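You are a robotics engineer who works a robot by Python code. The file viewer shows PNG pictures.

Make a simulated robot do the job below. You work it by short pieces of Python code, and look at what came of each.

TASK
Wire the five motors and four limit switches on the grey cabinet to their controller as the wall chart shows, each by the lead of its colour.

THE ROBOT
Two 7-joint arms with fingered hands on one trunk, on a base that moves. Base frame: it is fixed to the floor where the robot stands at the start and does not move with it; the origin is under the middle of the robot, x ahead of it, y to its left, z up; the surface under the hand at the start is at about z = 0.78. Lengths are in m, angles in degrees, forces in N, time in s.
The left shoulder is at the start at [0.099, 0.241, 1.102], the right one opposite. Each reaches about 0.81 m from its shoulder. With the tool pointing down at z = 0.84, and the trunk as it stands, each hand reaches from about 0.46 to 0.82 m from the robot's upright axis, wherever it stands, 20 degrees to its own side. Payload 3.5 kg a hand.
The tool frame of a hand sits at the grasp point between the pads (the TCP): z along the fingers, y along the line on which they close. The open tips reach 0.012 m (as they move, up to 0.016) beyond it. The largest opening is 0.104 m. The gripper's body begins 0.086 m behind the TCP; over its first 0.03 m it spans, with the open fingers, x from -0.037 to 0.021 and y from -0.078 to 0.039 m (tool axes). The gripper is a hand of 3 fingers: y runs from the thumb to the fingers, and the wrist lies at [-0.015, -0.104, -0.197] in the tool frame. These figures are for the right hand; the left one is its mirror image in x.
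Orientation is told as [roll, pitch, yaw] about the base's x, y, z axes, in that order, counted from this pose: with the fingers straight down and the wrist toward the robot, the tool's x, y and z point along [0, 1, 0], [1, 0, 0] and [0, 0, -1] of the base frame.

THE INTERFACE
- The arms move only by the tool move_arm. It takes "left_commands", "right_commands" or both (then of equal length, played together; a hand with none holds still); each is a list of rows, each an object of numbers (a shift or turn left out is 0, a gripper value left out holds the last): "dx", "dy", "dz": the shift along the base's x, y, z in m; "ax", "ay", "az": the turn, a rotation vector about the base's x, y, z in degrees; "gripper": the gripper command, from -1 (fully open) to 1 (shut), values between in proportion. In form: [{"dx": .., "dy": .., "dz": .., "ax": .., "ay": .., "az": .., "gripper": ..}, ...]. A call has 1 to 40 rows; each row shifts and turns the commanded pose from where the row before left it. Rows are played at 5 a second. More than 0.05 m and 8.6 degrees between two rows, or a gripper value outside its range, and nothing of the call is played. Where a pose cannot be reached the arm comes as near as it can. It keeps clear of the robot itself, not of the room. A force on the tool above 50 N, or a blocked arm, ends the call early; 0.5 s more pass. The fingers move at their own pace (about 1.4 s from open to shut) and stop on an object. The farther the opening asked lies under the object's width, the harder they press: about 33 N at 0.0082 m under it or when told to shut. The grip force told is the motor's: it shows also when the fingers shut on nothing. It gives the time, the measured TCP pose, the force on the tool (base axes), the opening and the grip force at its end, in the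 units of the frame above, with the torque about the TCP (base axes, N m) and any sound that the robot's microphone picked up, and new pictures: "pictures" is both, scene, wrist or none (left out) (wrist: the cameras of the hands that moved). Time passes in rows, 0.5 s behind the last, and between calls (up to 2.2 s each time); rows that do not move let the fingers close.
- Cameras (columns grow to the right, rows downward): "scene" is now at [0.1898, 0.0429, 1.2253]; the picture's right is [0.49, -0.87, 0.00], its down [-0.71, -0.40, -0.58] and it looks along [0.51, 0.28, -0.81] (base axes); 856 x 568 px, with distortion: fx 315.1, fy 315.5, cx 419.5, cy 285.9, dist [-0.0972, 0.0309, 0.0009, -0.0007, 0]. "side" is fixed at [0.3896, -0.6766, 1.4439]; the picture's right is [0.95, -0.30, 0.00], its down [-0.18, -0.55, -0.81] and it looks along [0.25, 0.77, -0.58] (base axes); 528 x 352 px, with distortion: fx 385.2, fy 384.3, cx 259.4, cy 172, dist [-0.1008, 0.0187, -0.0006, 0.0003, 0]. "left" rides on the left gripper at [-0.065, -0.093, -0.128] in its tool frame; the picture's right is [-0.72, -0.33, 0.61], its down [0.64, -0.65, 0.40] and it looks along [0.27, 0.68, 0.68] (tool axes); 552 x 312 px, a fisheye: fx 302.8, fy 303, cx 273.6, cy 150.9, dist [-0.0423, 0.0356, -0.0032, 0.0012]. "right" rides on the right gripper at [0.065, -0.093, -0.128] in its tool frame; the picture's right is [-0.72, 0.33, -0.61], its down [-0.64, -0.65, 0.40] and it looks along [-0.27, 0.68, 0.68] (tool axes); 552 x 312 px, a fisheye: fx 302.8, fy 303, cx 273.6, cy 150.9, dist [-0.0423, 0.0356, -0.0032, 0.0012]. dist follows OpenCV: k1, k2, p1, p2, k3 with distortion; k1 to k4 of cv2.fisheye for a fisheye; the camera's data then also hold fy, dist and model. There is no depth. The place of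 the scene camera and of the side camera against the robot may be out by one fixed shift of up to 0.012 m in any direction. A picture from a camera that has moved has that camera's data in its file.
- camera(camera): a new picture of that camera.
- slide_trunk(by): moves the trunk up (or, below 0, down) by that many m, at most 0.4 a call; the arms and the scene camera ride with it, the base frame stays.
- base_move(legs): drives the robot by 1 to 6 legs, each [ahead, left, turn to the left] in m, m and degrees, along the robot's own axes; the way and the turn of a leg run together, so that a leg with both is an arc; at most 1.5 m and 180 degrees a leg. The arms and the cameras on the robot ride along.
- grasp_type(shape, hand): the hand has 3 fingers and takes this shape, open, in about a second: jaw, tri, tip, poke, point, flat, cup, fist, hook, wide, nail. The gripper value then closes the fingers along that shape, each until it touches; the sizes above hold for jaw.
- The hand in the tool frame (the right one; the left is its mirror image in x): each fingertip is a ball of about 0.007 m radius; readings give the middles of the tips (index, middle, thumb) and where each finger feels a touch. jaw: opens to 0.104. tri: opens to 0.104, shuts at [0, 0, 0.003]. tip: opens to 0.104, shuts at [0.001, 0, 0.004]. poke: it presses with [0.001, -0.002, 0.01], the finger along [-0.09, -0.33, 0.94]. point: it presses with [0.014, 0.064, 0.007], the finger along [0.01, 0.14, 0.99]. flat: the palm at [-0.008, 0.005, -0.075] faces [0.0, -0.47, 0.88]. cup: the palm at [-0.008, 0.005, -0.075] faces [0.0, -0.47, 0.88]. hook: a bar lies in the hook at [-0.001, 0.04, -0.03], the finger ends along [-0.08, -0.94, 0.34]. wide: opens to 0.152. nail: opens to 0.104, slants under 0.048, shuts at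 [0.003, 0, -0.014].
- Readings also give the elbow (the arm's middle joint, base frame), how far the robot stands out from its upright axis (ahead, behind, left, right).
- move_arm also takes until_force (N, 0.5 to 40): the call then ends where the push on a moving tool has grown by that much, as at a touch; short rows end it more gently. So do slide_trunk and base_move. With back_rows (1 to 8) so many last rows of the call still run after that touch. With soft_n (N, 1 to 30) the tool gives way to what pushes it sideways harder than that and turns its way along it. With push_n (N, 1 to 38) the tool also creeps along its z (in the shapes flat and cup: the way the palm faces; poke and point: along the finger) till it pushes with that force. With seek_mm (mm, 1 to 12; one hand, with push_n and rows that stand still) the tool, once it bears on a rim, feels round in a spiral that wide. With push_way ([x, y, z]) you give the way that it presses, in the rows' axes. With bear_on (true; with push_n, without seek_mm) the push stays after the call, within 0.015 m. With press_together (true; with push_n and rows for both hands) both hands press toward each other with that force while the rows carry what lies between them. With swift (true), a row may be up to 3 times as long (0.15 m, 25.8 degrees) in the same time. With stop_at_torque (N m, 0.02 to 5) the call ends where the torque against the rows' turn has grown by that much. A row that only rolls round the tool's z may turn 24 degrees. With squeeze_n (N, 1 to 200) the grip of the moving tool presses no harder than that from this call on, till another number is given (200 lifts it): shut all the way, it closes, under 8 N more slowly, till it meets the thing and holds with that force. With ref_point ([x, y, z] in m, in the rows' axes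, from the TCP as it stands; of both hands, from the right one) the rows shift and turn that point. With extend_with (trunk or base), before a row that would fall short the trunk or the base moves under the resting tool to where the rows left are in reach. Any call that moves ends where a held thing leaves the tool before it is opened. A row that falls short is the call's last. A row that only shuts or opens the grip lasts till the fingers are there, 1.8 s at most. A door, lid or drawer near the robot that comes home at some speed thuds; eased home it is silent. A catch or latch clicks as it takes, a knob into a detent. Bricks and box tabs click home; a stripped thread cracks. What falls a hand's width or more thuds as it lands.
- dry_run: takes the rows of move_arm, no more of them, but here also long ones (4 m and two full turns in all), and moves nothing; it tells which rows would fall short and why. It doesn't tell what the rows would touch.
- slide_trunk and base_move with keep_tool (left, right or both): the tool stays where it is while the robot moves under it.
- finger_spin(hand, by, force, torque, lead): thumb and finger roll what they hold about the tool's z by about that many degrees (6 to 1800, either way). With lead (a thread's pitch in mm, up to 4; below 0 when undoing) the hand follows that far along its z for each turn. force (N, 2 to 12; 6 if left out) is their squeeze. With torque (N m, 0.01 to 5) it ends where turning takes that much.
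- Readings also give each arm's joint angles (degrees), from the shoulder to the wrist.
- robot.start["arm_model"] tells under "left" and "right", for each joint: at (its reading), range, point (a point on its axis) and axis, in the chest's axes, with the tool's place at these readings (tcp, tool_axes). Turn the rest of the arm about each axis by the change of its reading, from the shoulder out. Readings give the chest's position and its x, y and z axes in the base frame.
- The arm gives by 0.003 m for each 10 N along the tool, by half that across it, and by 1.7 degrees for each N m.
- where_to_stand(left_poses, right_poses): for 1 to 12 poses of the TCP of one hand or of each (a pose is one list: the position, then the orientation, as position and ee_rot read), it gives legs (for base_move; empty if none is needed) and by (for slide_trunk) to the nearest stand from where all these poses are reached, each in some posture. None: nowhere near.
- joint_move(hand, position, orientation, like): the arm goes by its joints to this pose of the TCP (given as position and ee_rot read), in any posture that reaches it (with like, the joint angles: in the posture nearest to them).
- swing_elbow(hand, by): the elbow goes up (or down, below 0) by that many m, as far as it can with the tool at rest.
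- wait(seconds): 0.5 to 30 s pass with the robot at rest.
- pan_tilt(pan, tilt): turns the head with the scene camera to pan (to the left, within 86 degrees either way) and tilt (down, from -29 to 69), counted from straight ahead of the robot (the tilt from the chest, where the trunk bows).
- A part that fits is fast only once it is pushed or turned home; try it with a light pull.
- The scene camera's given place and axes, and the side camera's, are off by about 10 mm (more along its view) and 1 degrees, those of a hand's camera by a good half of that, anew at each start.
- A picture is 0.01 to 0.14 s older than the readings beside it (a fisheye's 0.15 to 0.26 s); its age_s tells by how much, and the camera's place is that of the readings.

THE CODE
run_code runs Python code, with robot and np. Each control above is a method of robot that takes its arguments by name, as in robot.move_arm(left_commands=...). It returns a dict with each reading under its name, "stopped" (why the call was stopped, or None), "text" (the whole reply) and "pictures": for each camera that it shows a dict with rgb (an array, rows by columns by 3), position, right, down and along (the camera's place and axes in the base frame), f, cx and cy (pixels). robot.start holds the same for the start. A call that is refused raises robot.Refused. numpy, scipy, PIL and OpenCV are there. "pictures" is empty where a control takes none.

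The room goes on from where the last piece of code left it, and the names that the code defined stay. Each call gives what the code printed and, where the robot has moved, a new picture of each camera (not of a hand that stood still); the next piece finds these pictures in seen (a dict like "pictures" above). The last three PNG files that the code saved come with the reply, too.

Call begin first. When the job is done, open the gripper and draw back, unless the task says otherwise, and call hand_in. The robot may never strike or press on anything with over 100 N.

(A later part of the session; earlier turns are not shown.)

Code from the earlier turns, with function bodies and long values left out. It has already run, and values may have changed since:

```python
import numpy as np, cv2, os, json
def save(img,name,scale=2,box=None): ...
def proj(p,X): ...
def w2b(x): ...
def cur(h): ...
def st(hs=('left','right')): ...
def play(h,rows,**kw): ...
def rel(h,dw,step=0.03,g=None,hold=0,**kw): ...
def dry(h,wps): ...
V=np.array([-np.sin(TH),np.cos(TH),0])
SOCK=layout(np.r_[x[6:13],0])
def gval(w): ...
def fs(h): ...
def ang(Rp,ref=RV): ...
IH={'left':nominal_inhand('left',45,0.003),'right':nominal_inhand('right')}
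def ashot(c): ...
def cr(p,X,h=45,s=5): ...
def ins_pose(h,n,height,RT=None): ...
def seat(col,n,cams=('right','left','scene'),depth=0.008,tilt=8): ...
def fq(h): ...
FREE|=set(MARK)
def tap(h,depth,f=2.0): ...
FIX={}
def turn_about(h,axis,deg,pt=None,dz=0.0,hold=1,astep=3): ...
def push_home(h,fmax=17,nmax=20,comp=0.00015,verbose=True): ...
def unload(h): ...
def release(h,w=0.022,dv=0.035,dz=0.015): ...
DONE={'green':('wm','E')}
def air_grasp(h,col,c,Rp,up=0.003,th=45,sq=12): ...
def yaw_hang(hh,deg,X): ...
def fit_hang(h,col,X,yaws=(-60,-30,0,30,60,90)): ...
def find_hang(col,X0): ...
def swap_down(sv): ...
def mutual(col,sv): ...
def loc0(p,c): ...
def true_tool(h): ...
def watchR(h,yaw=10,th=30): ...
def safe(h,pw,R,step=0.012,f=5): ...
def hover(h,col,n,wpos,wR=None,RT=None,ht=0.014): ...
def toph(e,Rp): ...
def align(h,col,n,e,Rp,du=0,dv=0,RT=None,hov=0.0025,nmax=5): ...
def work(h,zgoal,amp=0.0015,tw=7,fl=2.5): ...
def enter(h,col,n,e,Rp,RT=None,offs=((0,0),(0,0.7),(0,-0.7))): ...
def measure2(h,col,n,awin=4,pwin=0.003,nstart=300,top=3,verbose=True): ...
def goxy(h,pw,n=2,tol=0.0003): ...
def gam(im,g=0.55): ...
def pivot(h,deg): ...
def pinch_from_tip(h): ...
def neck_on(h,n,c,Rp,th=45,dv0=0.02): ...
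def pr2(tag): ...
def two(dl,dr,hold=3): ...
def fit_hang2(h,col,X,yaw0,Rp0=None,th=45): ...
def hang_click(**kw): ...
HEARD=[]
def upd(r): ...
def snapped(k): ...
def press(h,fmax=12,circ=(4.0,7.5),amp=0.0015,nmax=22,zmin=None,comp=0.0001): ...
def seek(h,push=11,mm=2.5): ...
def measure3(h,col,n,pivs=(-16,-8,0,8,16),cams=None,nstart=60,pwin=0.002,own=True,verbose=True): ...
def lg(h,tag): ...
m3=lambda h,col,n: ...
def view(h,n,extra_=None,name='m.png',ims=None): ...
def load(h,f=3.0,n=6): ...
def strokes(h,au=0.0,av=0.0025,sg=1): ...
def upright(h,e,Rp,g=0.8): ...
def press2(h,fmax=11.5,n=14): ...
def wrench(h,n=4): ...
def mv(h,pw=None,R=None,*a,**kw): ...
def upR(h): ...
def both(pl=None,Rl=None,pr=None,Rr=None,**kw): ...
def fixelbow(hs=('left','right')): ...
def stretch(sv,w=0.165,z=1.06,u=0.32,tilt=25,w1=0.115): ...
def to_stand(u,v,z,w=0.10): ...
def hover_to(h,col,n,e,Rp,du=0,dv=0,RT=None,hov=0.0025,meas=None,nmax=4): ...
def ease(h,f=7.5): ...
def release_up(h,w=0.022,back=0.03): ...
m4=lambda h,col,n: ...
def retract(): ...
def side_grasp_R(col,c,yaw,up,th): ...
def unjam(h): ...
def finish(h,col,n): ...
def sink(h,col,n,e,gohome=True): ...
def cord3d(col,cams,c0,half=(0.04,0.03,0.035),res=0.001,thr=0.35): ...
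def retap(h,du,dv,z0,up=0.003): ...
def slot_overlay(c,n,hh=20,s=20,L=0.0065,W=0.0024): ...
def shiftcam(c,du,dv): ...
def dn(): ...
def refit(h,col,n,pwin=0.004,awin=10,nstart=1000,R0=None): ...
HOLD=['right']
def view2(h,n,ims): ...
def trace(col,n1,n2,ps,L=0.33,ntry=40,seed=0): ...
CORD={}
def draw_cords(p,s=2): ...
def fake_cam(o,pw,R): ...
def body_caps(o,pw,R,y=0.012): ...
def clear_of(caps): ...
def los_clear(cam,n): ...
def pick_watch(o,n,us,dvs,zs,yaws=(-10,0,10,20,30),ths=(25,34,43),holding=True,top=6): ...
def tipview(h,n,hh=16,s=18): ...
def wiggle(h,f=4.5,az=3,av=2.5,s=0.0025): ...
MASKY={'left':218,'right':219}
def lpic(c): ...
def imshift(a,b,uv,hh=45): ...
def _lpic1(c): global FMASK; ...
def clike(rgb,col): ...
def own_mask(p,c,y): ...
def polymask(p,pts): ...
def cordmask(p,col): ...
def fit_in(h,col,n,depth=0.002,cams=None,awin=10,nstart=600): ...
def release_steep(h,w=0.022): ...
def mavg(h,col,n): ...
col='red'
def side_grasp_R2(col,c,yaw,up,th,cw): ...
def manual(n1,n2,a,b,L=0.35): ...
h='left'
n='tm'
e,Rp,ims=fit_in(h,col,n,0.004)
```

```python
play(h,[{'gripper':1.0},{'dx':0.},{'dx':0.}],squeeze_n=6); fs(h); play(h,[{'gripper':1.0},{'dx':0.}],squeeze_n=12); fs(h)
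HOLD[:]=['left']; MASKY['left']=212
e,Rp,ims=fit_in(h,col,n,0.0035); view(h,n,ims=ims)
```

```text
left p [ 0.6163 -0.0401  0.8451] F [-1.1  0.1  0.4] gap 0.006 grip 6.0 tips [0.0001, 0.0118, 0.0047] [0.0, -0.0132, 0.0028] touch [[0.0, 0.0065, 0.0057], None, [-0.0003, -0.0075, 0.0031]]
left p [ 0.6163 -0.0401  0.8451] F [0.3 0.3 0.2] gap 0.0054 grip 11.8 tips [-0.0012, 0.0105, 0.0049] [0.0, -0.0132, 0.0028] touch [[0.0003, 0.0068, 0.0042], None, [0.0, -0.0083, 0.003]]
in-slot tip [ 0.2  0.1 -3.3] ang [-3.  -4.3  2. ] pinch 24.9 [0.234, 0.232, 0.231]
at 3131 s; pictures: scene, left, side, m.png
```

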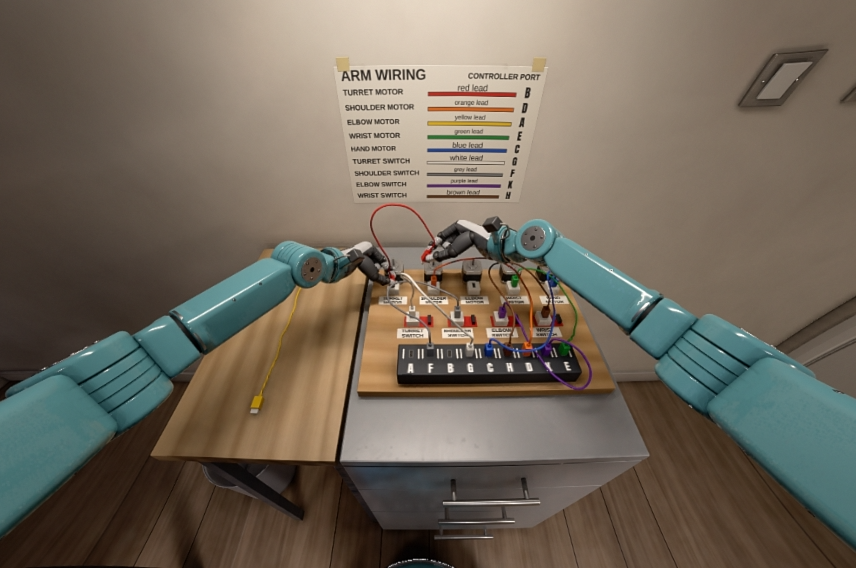

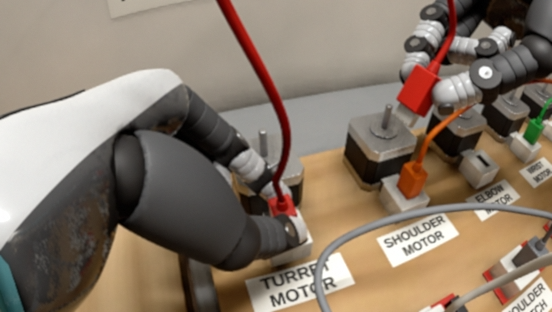

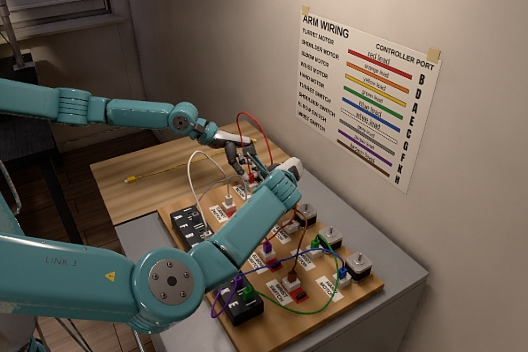

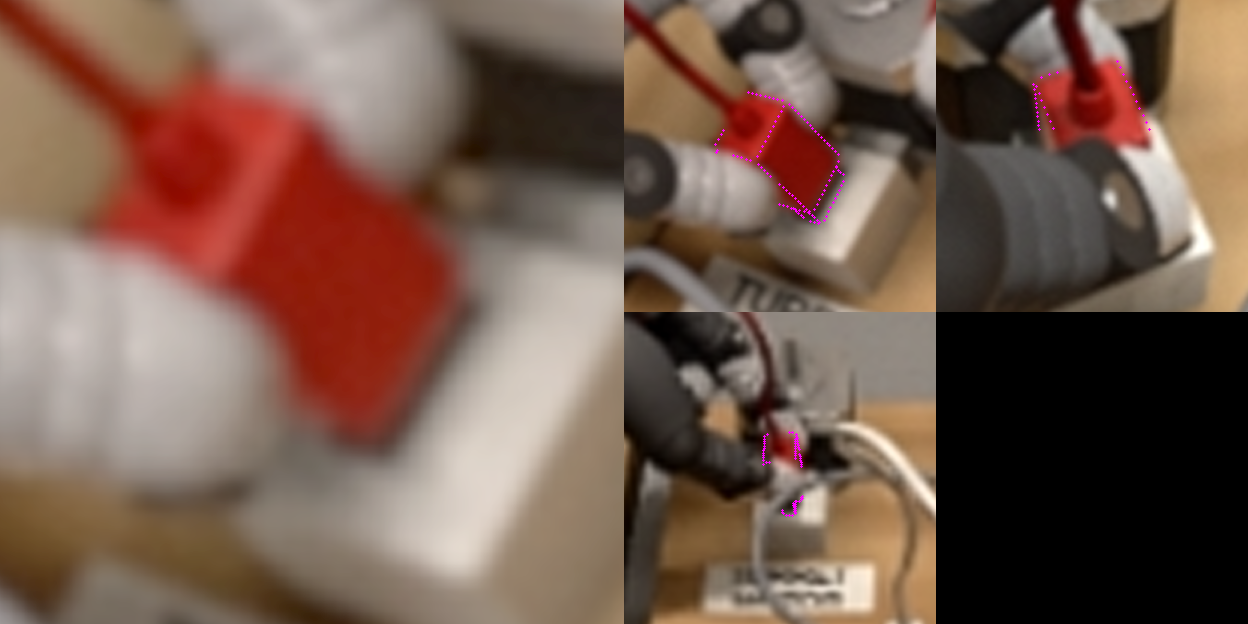

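```python
k=len(HEARD); rel(h,(0,-0.001,0),hold=2); turn_about(h,V,1.5,hold=2); load(h,5,6); wiggle(h,6,az=3,av=2,s=0.002); e,Rp,ims=fit_in(h,col,n,0.005); wrench(h,2)
sn=snapped(k) or press2(h,fmax=11); wrench(h,2); e,Rp,ims=fit_in(h,col,n,0.006); fs(h); print(sn)
view(h,n,ims=ims)
```

```text
strokes [[-1.3, -0.2, 6.0], [-2.1, 1.9, 6.3], [-1.8, 0.2, 5.9]]
[[-1.7, 1.1, 6.5], [-0.5, 0.3, 4.7]]
wiggle [617.2 -41.8 842.8] F [-0.4  0.5  7.2] Tz 0.00
in-slot tip [-0.   0.5 -4.4] ang [ 3.1 -1.8  2.5] pinch 23.8 [0.175, 0.17, 0.17]
F [-0.3  0.3  7.5] T [ 0.023 -0.057  0.   ] load at (u,v) mm [8. 2.]
press [(0.1, 8.7), (0.2, 10.4), (0.3, 10.7), (1.1, 11.3)] [-1.  -0.2 11.3]
F [-0.7 -0.3 11.3] T [-0.017 -0.073  0.015] load at (u,v) mm [ 8. -1.]
in-slot tip [ 0.1  0.4 -4.3] ang [ 3.2 -2.5 -0.4] pinch 22.7 [0.217, 0.213, 0.21]
left p [ 0.6172 -0.0409  0.8418] F [-0.8 -0.5 11.2] gap 0.0074 grip 12.5 tips [-0.0012, 0.0106, 0.005] [-0.0007, -0.0125, 0.0027] touch [[-0.0005, 0.0097, 0.0037], None, [0.0002, -0.0081, 0.0022]]
False
at 3154 s; pictures: scene, left, side, m.png
```

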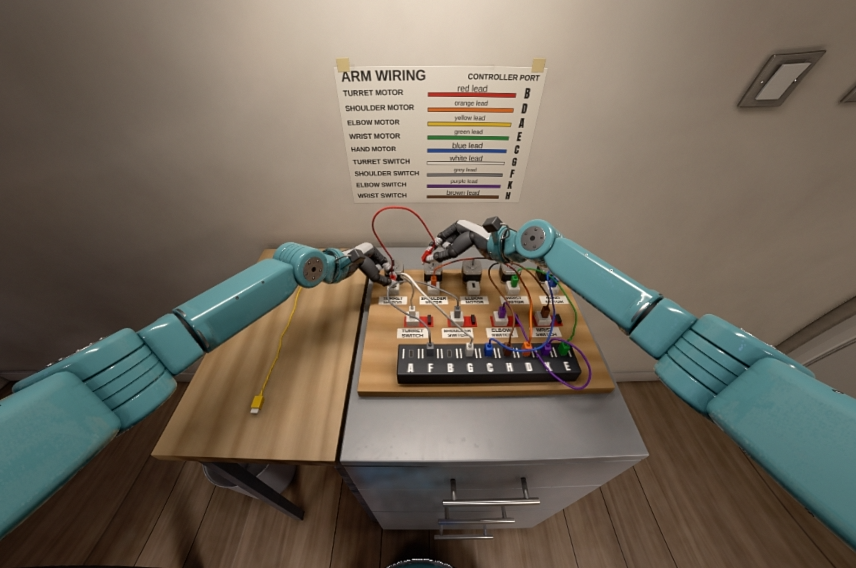

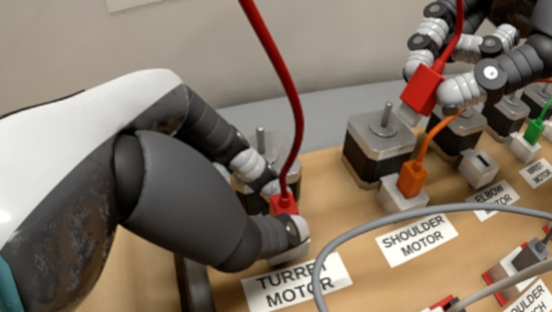

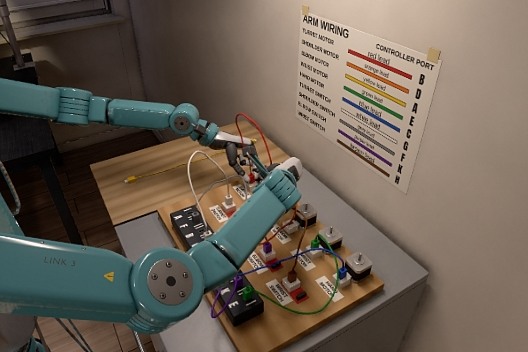

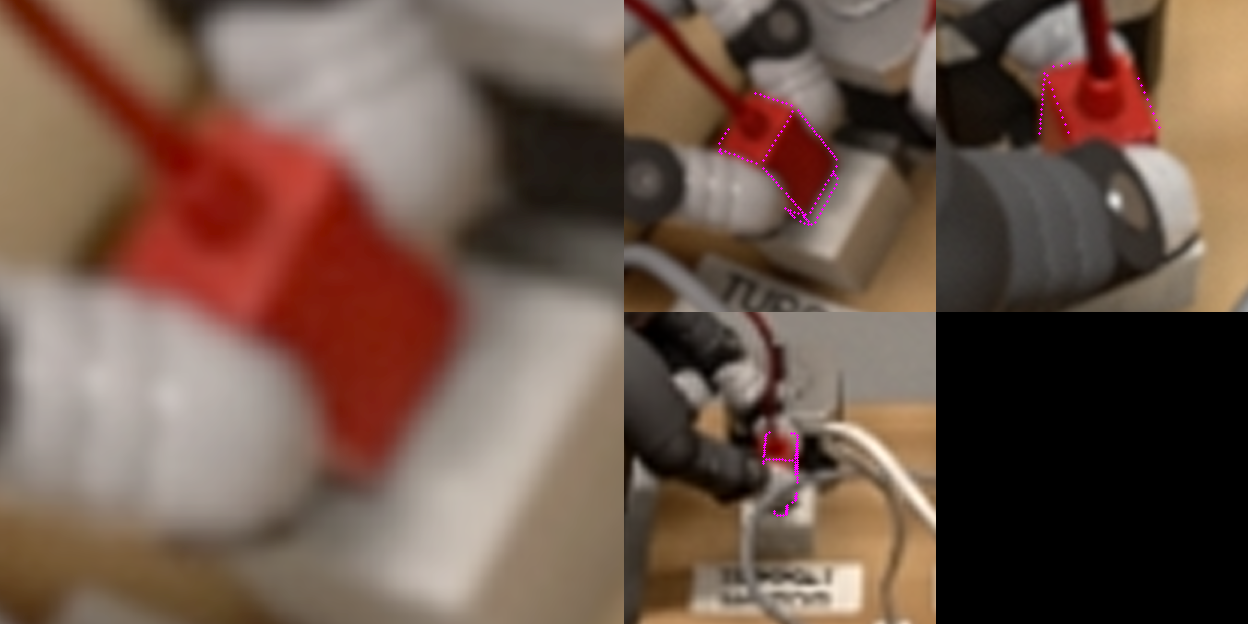

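```python
ease(h,5); rel(h,(0,0.001,0),hold=2); unload(h); rel(h,(-0.001,0,0),hold=1); play(h,[{'gripper':gval(0.0175)},{'dx':0.}])
r=rel(h,(0,0,0.019),step=0.003,hold=3); lg(h,'up'); HOLD[:]=[]
e,Rp,ims=fit_in(h,col,n,0.004,awin=13); view(h,n,ims=ims)
```

```text
up [614.8 -39.6 863.4] F [-0.1 -0.1 -0.2] Tz 0.03
in-slot tip [ 0.3  0.2 -1.7] ang [ 3.  -8.4 -5.2] pinch 41.4 [0.053, 0.047, 0.041]
at 3166 s; pictures: scene, left, side, m.png
```

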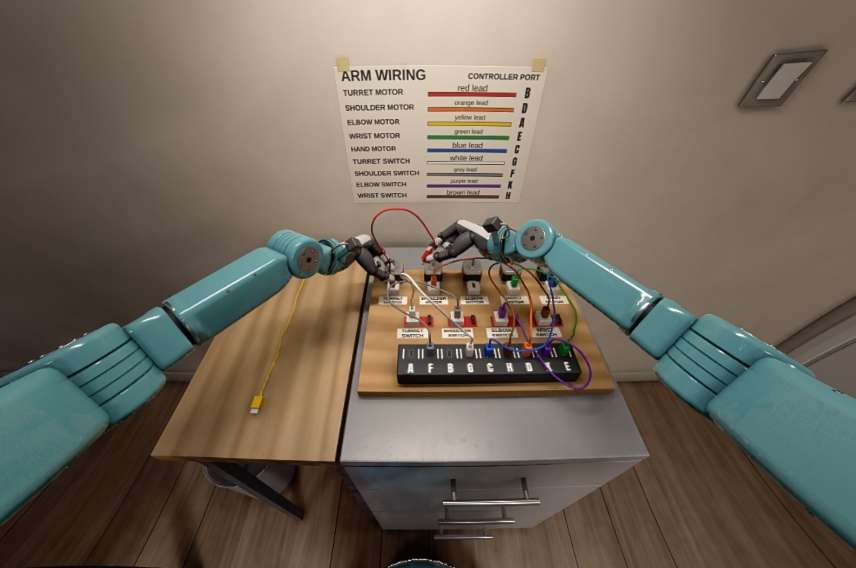

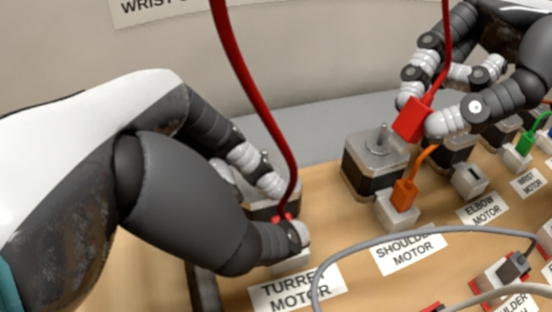

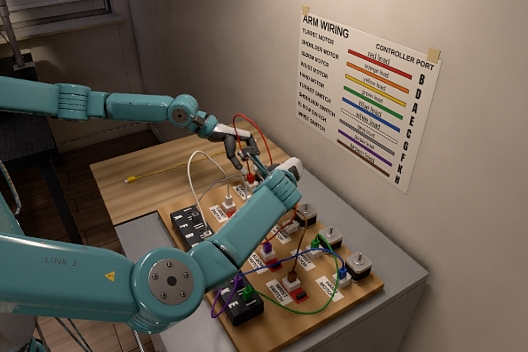

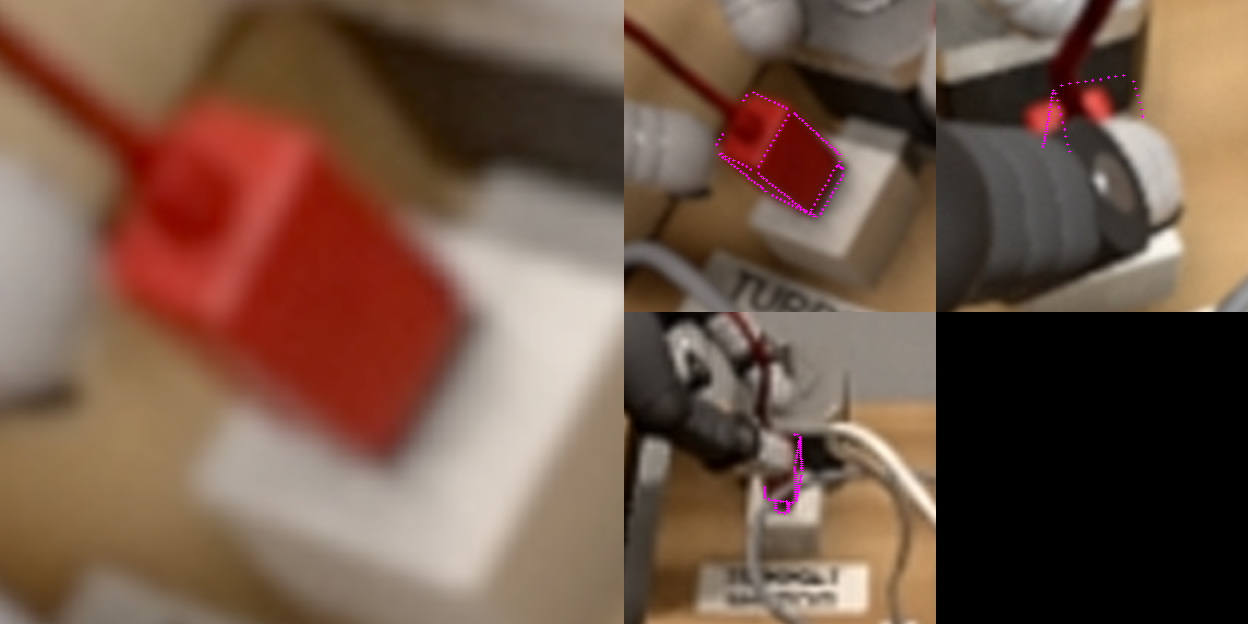

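```python
ims=[cr(ashot(c_),w2b(SOCK['tm']+[0,0,0.02]),60,4) for c_ in ('right','left','scene')]
save(np.hstack(ims),'a.png')
st()
```

```text
left w [ 0.6148 -0.0396  0.8634] rot [-40.1, -1.1, 14.7] F [-0.1  1.3  0.1] gap 0.0176 grip 0.0 q [66, 22, -63, 64, 63, -34, 47] elb [0.26 0.24 1.03]
right w [ 0.6179 -0.1261  0.9072] rot [56.2, 0.1, 16.3] F [ 1.1 -0.5 -0.4] gap 0.0116 grip 12.0 q [66, 20, -58, 57, 93, -32, 24] elb [ 0.27 -0.42  1.03]
stand [-0.0574 -0.097   0.2724  1.1792] t 3165.7
at 3166 s; pictures: none, as the robot has not moved
```

View /a.png

```text
The path /a.png does not exist. Please provide a valid path.
```

```python
import os
print(os.getcwd(), [f for f in os.listdir('.') if f.endswith('.png')][:20])
ims=[gam(cr(ashot(c_),w2b(SOCK['tm']+[0,0,0.02]),60,4),0.8) for c_ in ('right','left','scene')]
save(np.hstack(ims),'m.png',1)
```

```text
/workdir/runs/start0 ['a.png', 'c.png', 'z.png', 'chart.png', 'left.png', 'z2.png', 'm.png', 'scene_z.png', 'b.png', 'right.png', 'left_z.png']
at 3166 s; pictures: m.png
```

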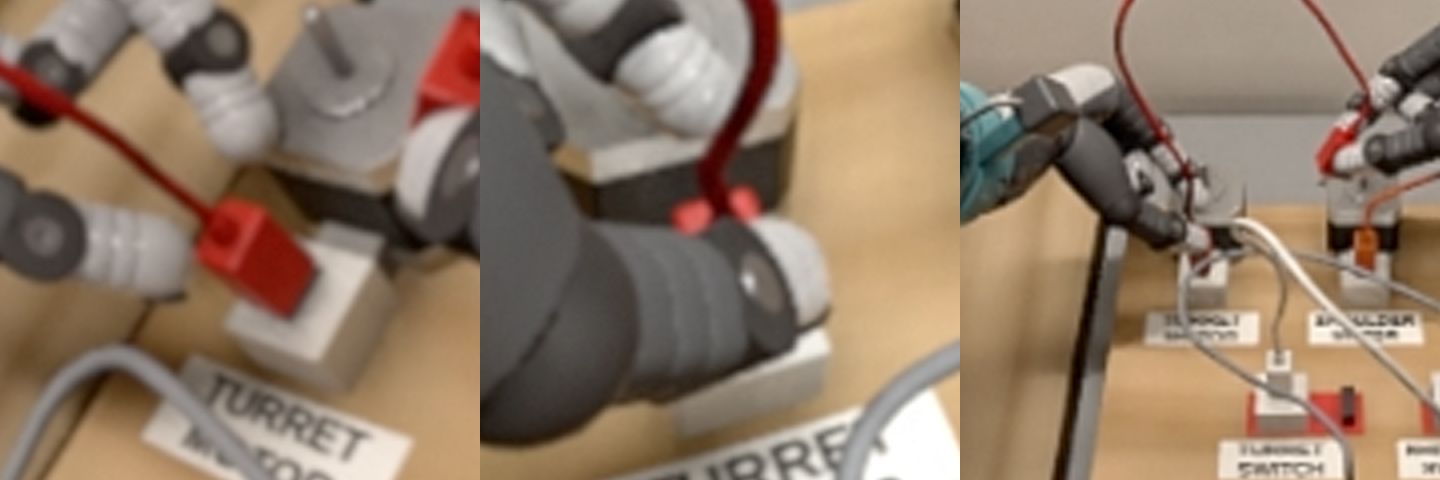

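```python
play(h,[{'gripper':1.0},{'dx':0.},{'dx':0.}],squeeze_n=8); fq(h)
d,s_=tap(h,0.010,2.5); print(d,s_); rel(h,(0,0,-0.001),hold=3); fs(h)
ims=[gam(cr(ashot(c_),w2b(SOCK['tm']+[0,0,0.02]),48,5),0.8) for c_ in ('right','left','scene')]
save(np.hstack(ims),'m.png',1)
```

```text
[ 0.6148 -0.04    0.8631] F [-0.   0.2  0.3] gap 0.0 grip 5.0 x -0.0021 -0.0005 
0.00019999999999997797 True
left p [ 0.6151 -0.0396  0.8621] F [-0.3 -0.1  1.3] gap 0.0 grip 3.1 tips [-0.0021, 0.0048, 0.0039] [-0.0002, -0.0058, 0.0037] touch [[0.0017, 0.0015, 0.0062], None, [0.0035, -0.0019, 0.0066]]
at 3170 s; pictures: scene, left, side, m.png
```

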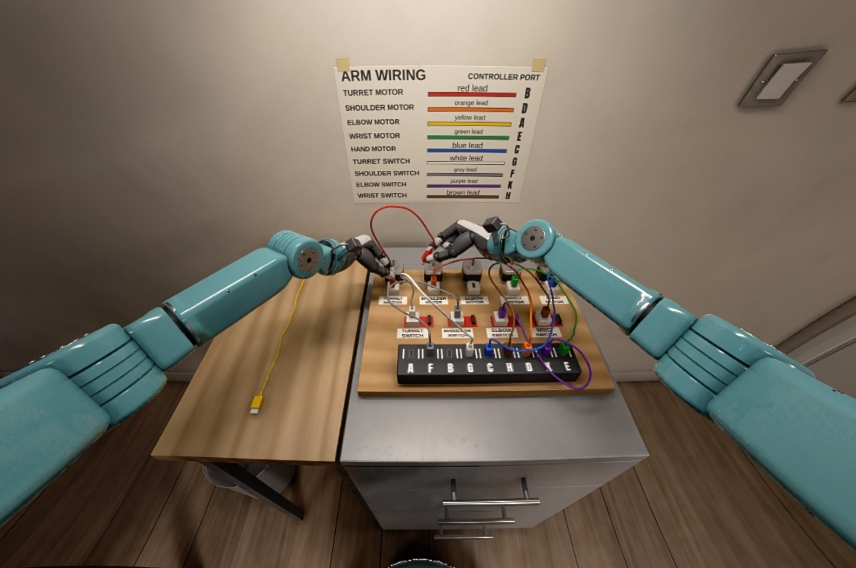

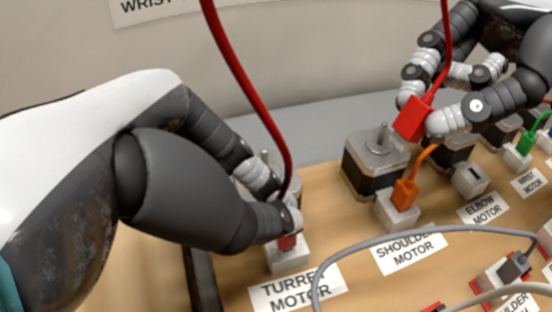

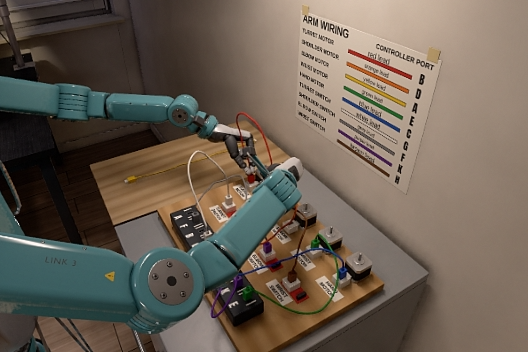

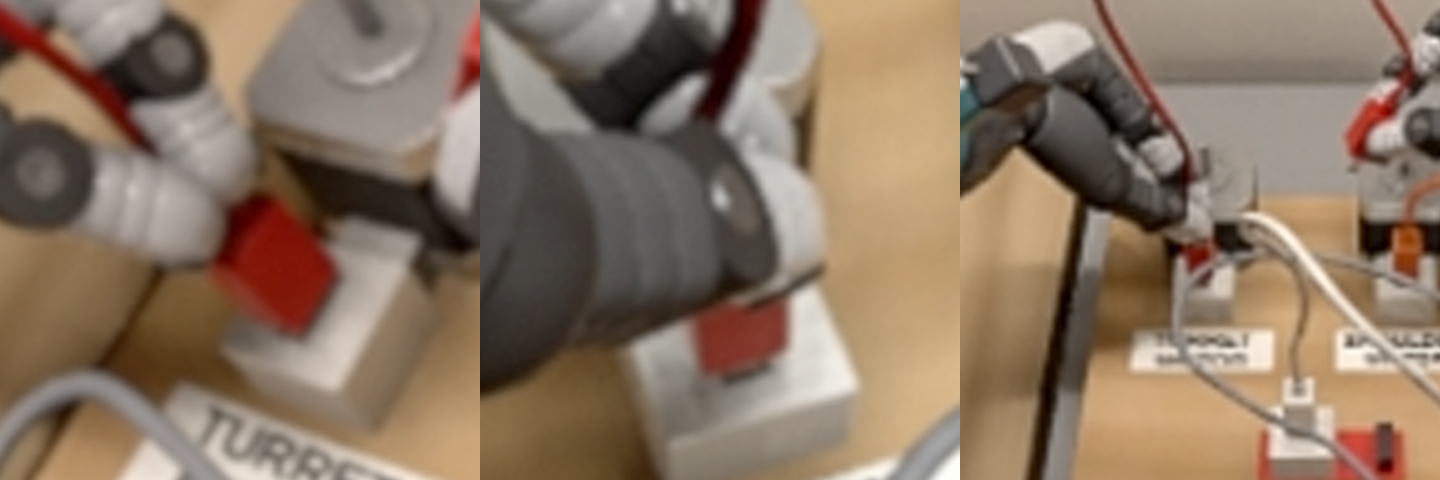

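```python
rel(h,(0.0015,0,0),step=0.001,hold=3); fq(h)
sn=push_home(h,fmax=14,comp=0.00005); print(sn); fs(h)
ims=[gam(cr(ashot(c_),w2b(SOCK['tm']+[0,0,0.02]),48,5),0.8) for c_ in ('right','left','scene')]
save(np.hstack(ims),'m.png',1)
```

```text
[ 0.6175 -0.0391  0.862 ] F [-0.2 -0.1  1.1] gap 0.0 grip 3.1 x -0.0021 -0.0002 
  >> heard: snap
push [2.2, 6.2, 6.7, 7.6, 7.7, 9.0, 10.3, 7.8, ['heard: snap']]
[ 0.6167 -0.0417  0.8573] F [-0.5 -0.5  7.8] gap 0.0 grip 7.7 x -0.0012 0.0011 ['heard: snap']
True
left p [ 0.6167 -0.0417  0.8573] F [-0.5 -0.5  7.8] gap 0.0 grip 7.7 tips [-0.0012, 0.0038, 0.0038] [0.0011, -0.0073, 0.0042] touch [[0.0032, 0.0025, 0.0079], None, [0.004, -0.0019, 0.0069]] heard:snap
at 3179 s; pictures: scene, left, side, m.png
```

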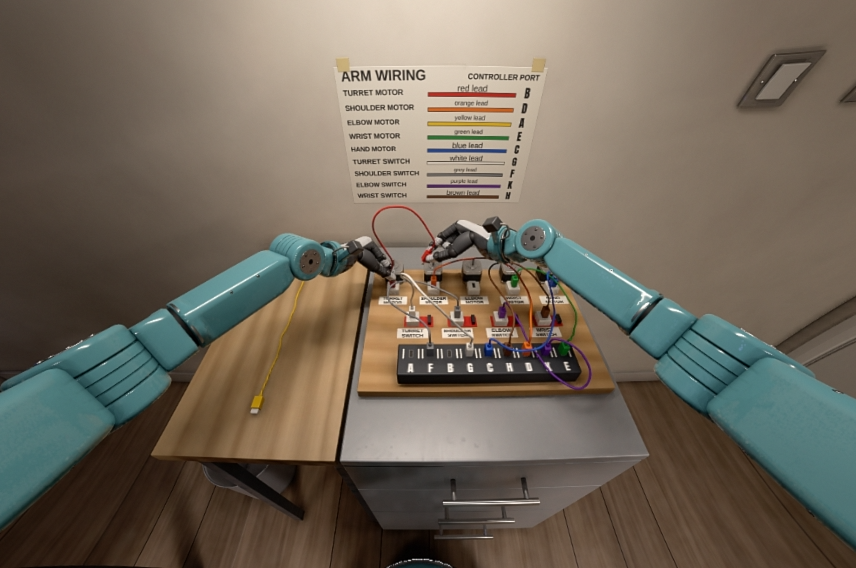

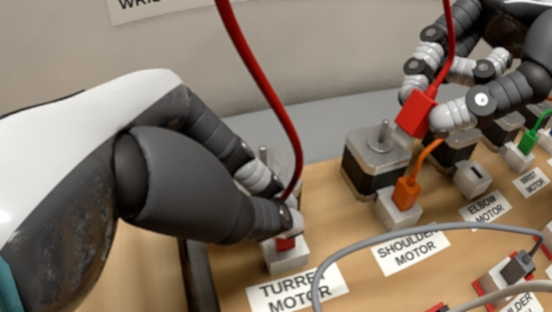

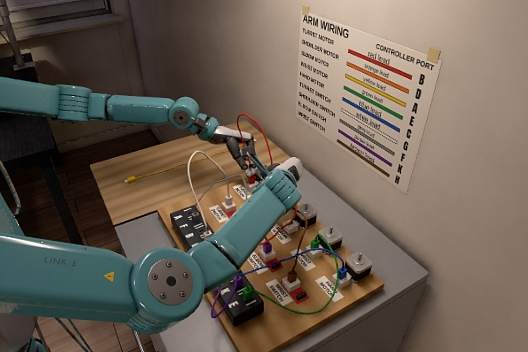

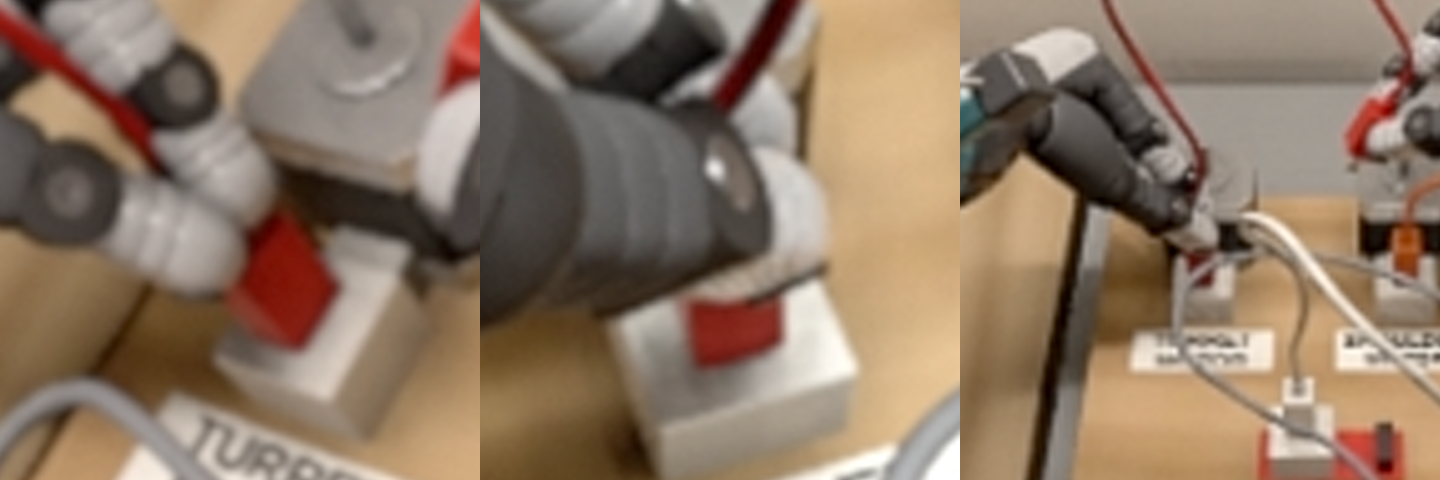

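```python
rel(h,(0,0,-0.001),hold=3); fq(h)
release(h); FREE.discard('tm'); fs(h)
c,Rp,ims=seat(col,'tm'); save(np.hstack(ims),'m.png',1.3)
print(FREE, DONE); print(CORD.keys())
```

```text
[ 0.617  -0.0416  0.8571] F [-1.8 -0.4  9.2] gap 0.0 grip 7.8 x -0.0012 0.0011 
left p [ 0.6154 -0.0044  0.873 ] F [0.5 0.3 0.3] gap 0.0202 grip 0.0 tips [-0.0003, 0.0181, 0.0033] [0.0008, -0.0189, 0.0028] touch None
red tm top mm [-0.1  1.6 21.7] ang [-4.  -3.  -2.3] score [0.179, 0.178, 0.178]
{'em', 'bar_F', 'labRwm', 'bar_G', 'labLsm', 'labRss', 'B', 'bar_D', 'bar_K', 'let_A', 'labLwm', 'let_K', 'labLes', 'labRtm', 'labRws', 'let_E', 'let_C', 'let_H', 'labLts', 'labLhm', 'labRes', 'A', 'let_F', 'let_D', 'labRem', 'labLss', 'bar_A', 'labLws', 'bar_C', 'let_G', 'labRhm', 'labRts', 'bar_B', 'labLem', 'let_B', 'labRsm', 'bar_H'} {'green': ('wm', 'E'), 'purple': ('es', 'K'), 'brown': ('ws', 'H'), 'orange': ('sm', 'D'), 'blue': ('hm', 'C'), 'grey': ('ss', 'F'), 'white': ('ts', 'G')}
dict_keys(['blue', 'orange', 'grey', 'white'])
at 3187 s; pictures: scene, left, side, m.png
```

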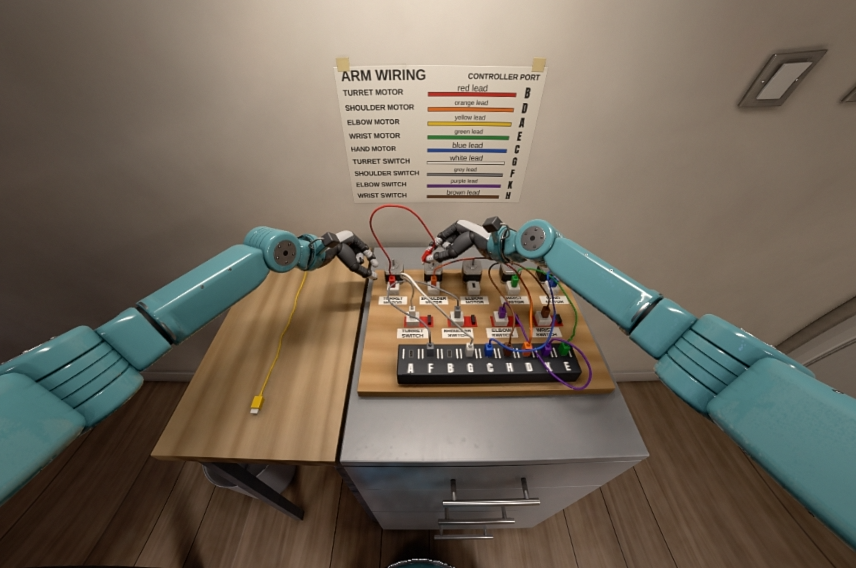

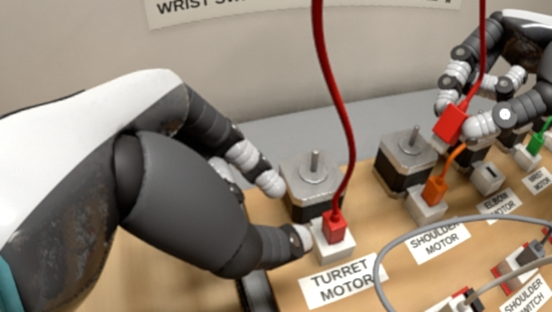

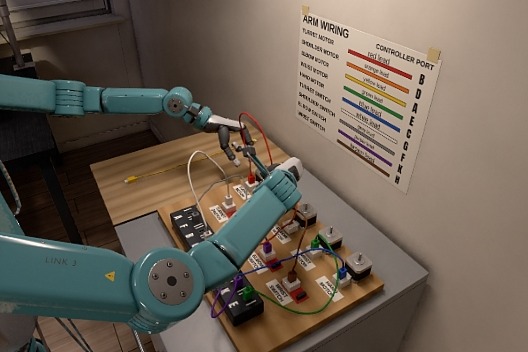

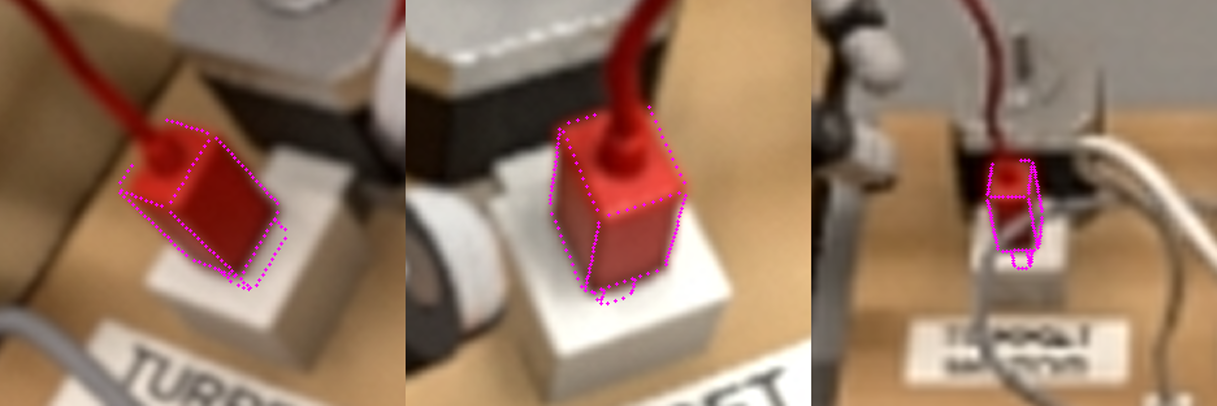

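```python
FIX.clear(); HOLD[:]=[]
r=rel('left',(0,0.04,0.04),step=0.01,until_force=4); print(r['stopped'])
play('left',[{'gripper':gval(0.012)},{'dx':0.}])
print(safe('left',(0.43,0.03,0.93),watchR('left',-20,34),step=0.02))
tp,tR=cur('right'); r=rel('right',(-0.01,-0.01,0.07),step=0.012,until_force=4); print(r['stopped']); rel('right',(0,0,0),hold=2)
ps=[ashot(c_) for c_ in ('scene','left','right','side')]
for cc,(a_,b_) in (('white',('ts','G')),('grey',('ss','F'))):
    print(cc,(CORD[cc][5:-3:7]*1e3).round(0).tolist())
def drawcords(p,cols=None,s=2):
    im=cv2.resize(p['rgb'],None,fx=s,fy=s,interpolation=cv2.INTER_CUBIC).copy()
    for cc,P in CORD.items():
        if cols and cc not in cols: continue
        for a in proj(p,w2b(P)): 
            if np.all(np.isfinite(a)) and np.abs(a).max()<3000: cv2.circle(im,tuple(np.round(a*s).astype(int).tolist()),2,(255,0,255),-1)
    return im
A=drawcords(ps[0],('white','grey'),4)[200*4:400*4,340*4:620*4]; B=drawcords(ps[3],('white','grey'),4)[100*4:300*4,140*4:320*4]
save(np.hstack([A,B]),'m.png',0.9); st()
```

```text
None
True
None
white [[531.0, -88.0, 877.0], [521.0, -83.0, 935.0], [478.0, -75.0, 982.0], [447.0, -93.0, 990.0], [434.0, -118.0, 972.0], [431.0, -140.0, 942.0], [433.0, -167.0, 909.0], [429.0, -185.0, 882.0]]
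grey [[432.0, -119.0, 878.0], [443.0, -115.0, 887.0], [449.0, -109.0, 892.0], [464.0, -96.0, 890.0], [493.0, -66.0, 879.0], [537.0, -43.0, 871.0], [576.0, -75.0, 876.0], [549.0, -149.0, 866.0]]
left w [0.4294 0.0298 0.9281] rot [-55.9, 0.0, 33.3] F [-0.2 -0.5 -0.6] gap 0.0105 grip 0.0 q [27, 52, -40, 130, 17, -46, 107] elb [0.1  0.37 1.  ]
right w [ 0.6074 -0.1362  0.9776] rot [56.2, 0.1, 16.3] F [-0.2 -0.1 -0.6] gap 0.0114 grip 12.1 q [71, 27, -60, 70, 85, -36, 41] elb [ 0.27 -0.46  1.06]
stand [-0.0574 -0.097   0.2724  1.1811] t 3202.7
at 3203 s; pictures: scene, right, left, side, m.png
```

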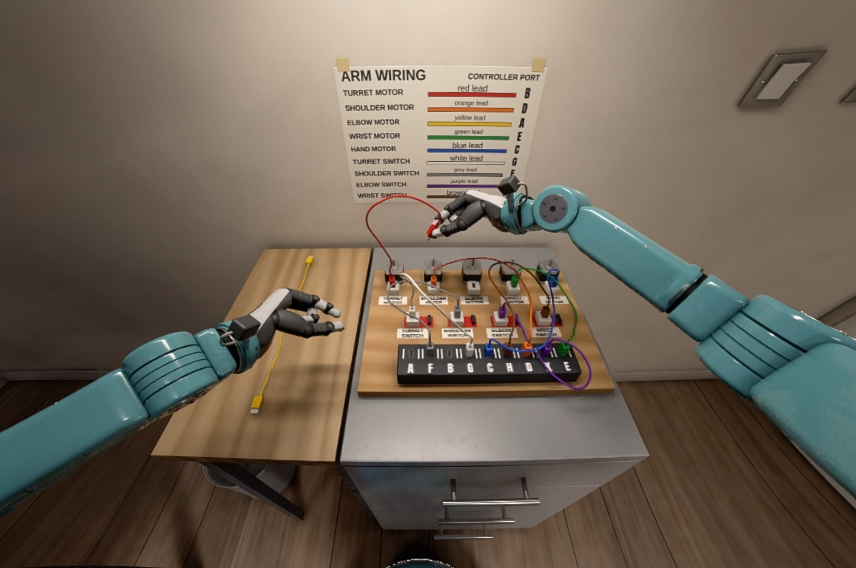

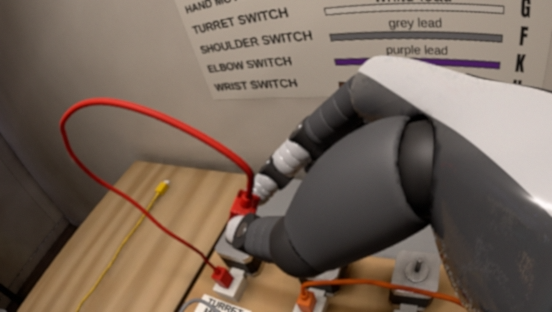

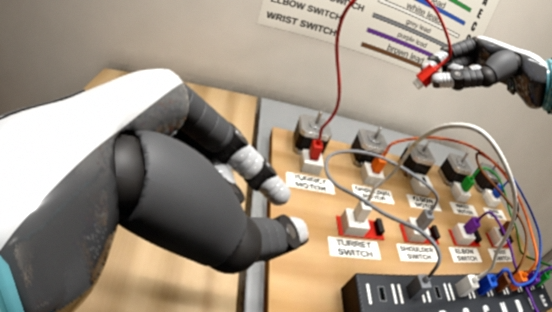

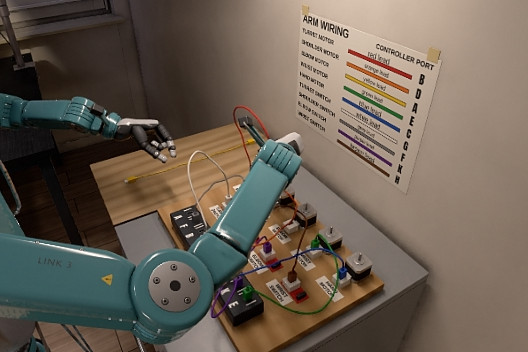

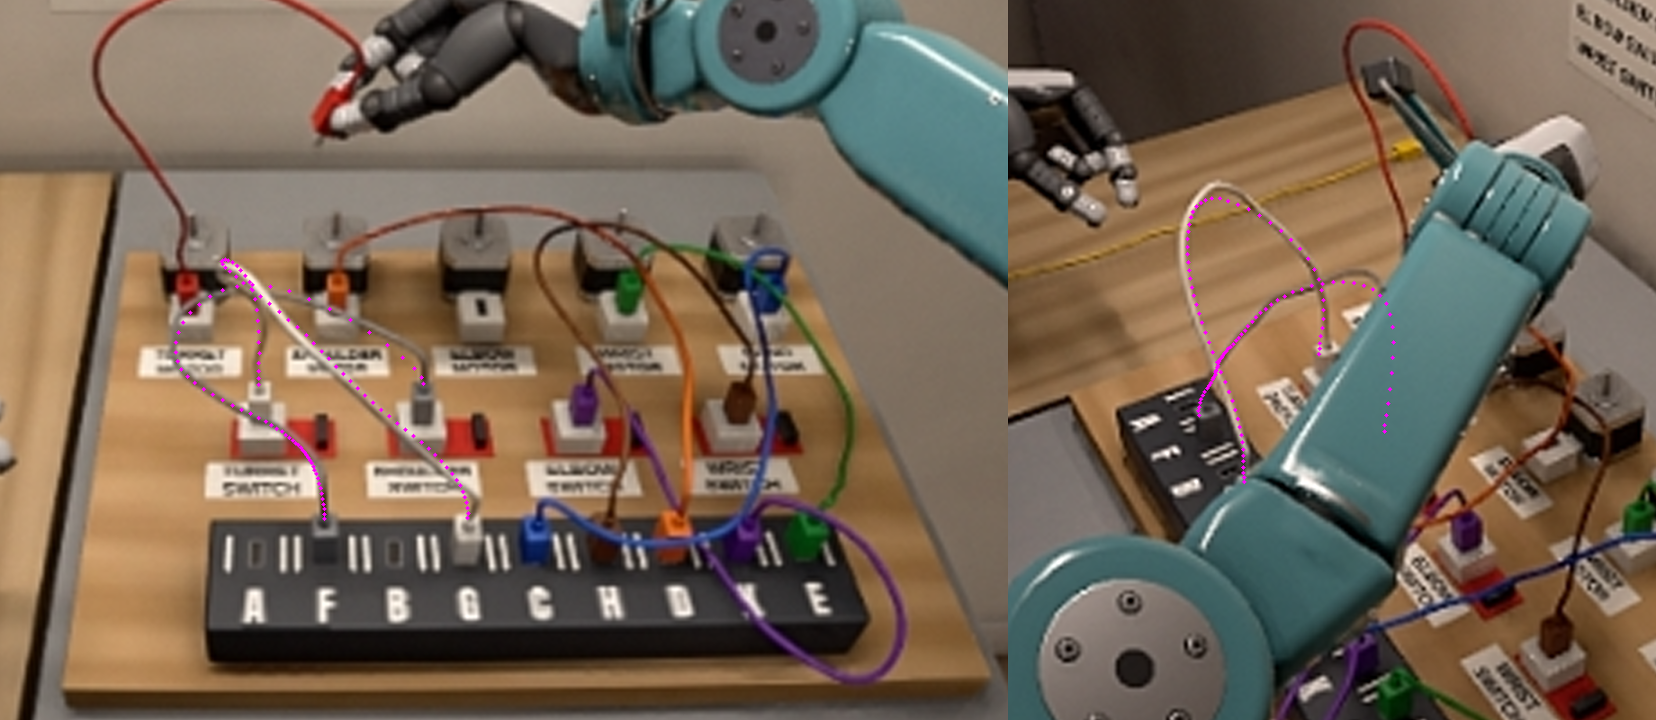

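```python
h='right'; o='left'; n='B'
pw,R=ins_pose(h,n,0.012); print(pw,ang(R@IH[h][1]),np.degrees(np.arcsin(-R[2,2])))
for du,z in ((0,pw[2]),(-0.02,pw[2]+0.005),(-0.035,pw[2]+0.01),(-0.035,0.93),(-0.035,0.99)):
    print(du,z,clear_of(body_caps(h,np.array([pw[0]+du,pw[1],z]),R)))
print(dry(h,[((0.55,-0.165,1.0),R),((0.39,-0.165,0.99),R),((0.39,pw[1],0.89),R),(pw,R),(pw-[0,0,0.02],R)])['text'])
print(safe(h,(0.55,-0.165,1.0),R,f=3), safe(h,(0.45,-0.165,1.0),R,f=3)); rel(h,(0,0,0),hold=2); fs(h)
```

```text
[ 0.4241 -0.1597  0.8773] [ 0. -0.  0.] 58.115515036231315
0 0.8773442608343364 {'blue': 36, 'orange': 69, 'grey': 29, 'white': 5}
-0.02 0.8823442608343364 {'blue': 35, 'orange': 79, 'grey': 30, 'white': -7}
-0.035 0.8873442608343364 {'blue': 39, 'orange': 88, 'grey': 38, 'white': 8}
-0.035 0.93 {'blue': 77, 'orange': 109, 'grey': 60, 'white': 19}
-0.035 0.99 {'blue': 126, 'orange': 148, 'grey': 107, 'white': 42}
every row is in reach
right fingertips at the last pose, as now bent (base frame): [[0.461, -0.051, 0.855], [0.454, -0.096, 0.903], [0.438, -0.059, 0.854]]
True True
right p [ 0.4496 -0.1639  0.9994] F [ 0.   0.  -0.2] gap 0.0116 grip 11.5 tips [0.0007, 0.0117, 0.0028] [0.001, -0.0112, 0.0029] touch [[0.0014, 0.0089, 0.0027], None, [0.0007, -0.0076, 0.0032]]
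at 3211 s; pictures: scene, right, side
```

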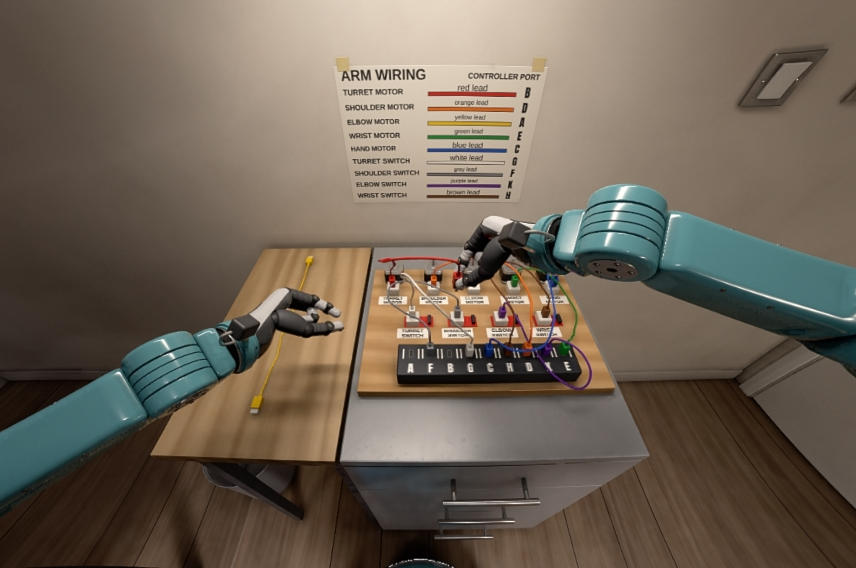

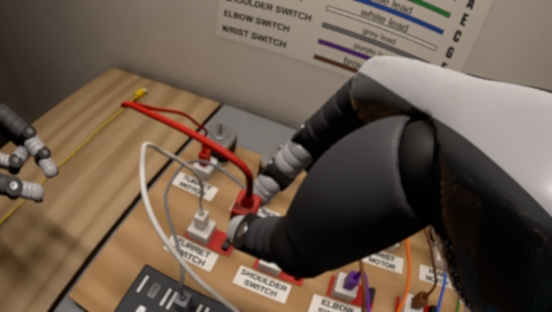

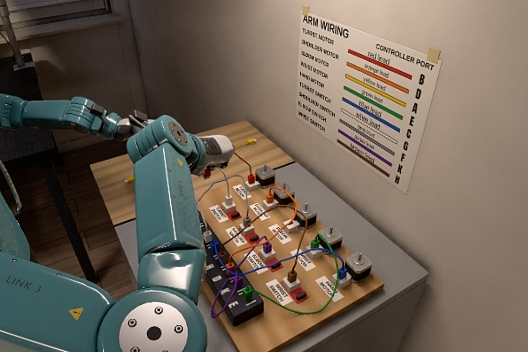

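```python
print(safe(h,(0.415,-0.163,0.985),R,f=3), safe(h,(0.39,-0.162,0.95),R,f=3), safe(h,(0.39,pw[1],0.89),R,f=3)); rel(h,(0,0,0),hold=2); fs(h)
res=pick_watch('left','B',(-0.02,-0.01,0,0.01),(0.065,0.075,0.085),(0.885,0.895),yaws=(-30,-20,-10,0),ths=(25,34,43),holding=False)
```

```text
True True True
right p [ 0.3909 -0.1597  0.8898] F [ 0.2 -0.2  0.2] gap 0.0119 grip 12.0 tips [0.0007, 0.0117, 0.0028] [0.0014, -0.0119, 0.0028] touch [[0.0013, 0.0084, 0.0032], None, [0.0013, -0.0075, 0.0032]]
(224, [0.417, -0.09, 0.885], -30, 34, [350.0, 268.0], np.float64(0.218), 50, 34, {'blue': 117, 'orange': 184, 'grey': 22, 'white': 64}, {'blue': 69, 'orange': 135, 'grey': 26, 'white': 37})
(224, [0.427, -0.09, 0.885], -20, 34, [348.0, 266.0], np.float64(0.218), 50, 30, {'blue': 118, 'orange': 176, 'grey': 14, 'white': 63}, {'blue': 69, 'orange': 135, 'grey': 23, 'white': 37})
(224, [0.437, -0.09, 0.885], -10, 34, [349.0, 264.0], np.float64(0.219), 50, 28, {'blue': 119, 'orange': 163, 'grey': 6, 'white': 56}, {'blue': 69, 'orange': 135, 'grey': 19, 'white': 37})
(225, [0.407, -0.09, 0.885], -30, 34, [350.0, 256.0], np.float64(0.224), 48, 32, {'blue': 119, 'orange': 185, 'grey': 26, 'white': 68}, {'blue': 69, 'orange': 135, 'grey': 27, 'white': 37})
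(225, [0.417, -0.09, 0.885], -20, 34, [347.0, 254.0], np.float64(0.223), 48, 26, {'blue': 119, 'orange': 185, 'grey': 20, 'white': 66}, {'blue': 69, 'orange': 135, 'grey': 24, 'white': 37})
(225, [0.417, -0.08, 0.885], -30, 34, [362.0, 270.0], np.float64(0.222), 49, 47, {'blue': 127, 'orange': 189, 'grey': 29, 'white': 71}, {'blue': 69, 'orange': 135, 'grey': 25, 'white': 37})
at 3219 s; pictures: scene, right, side
```

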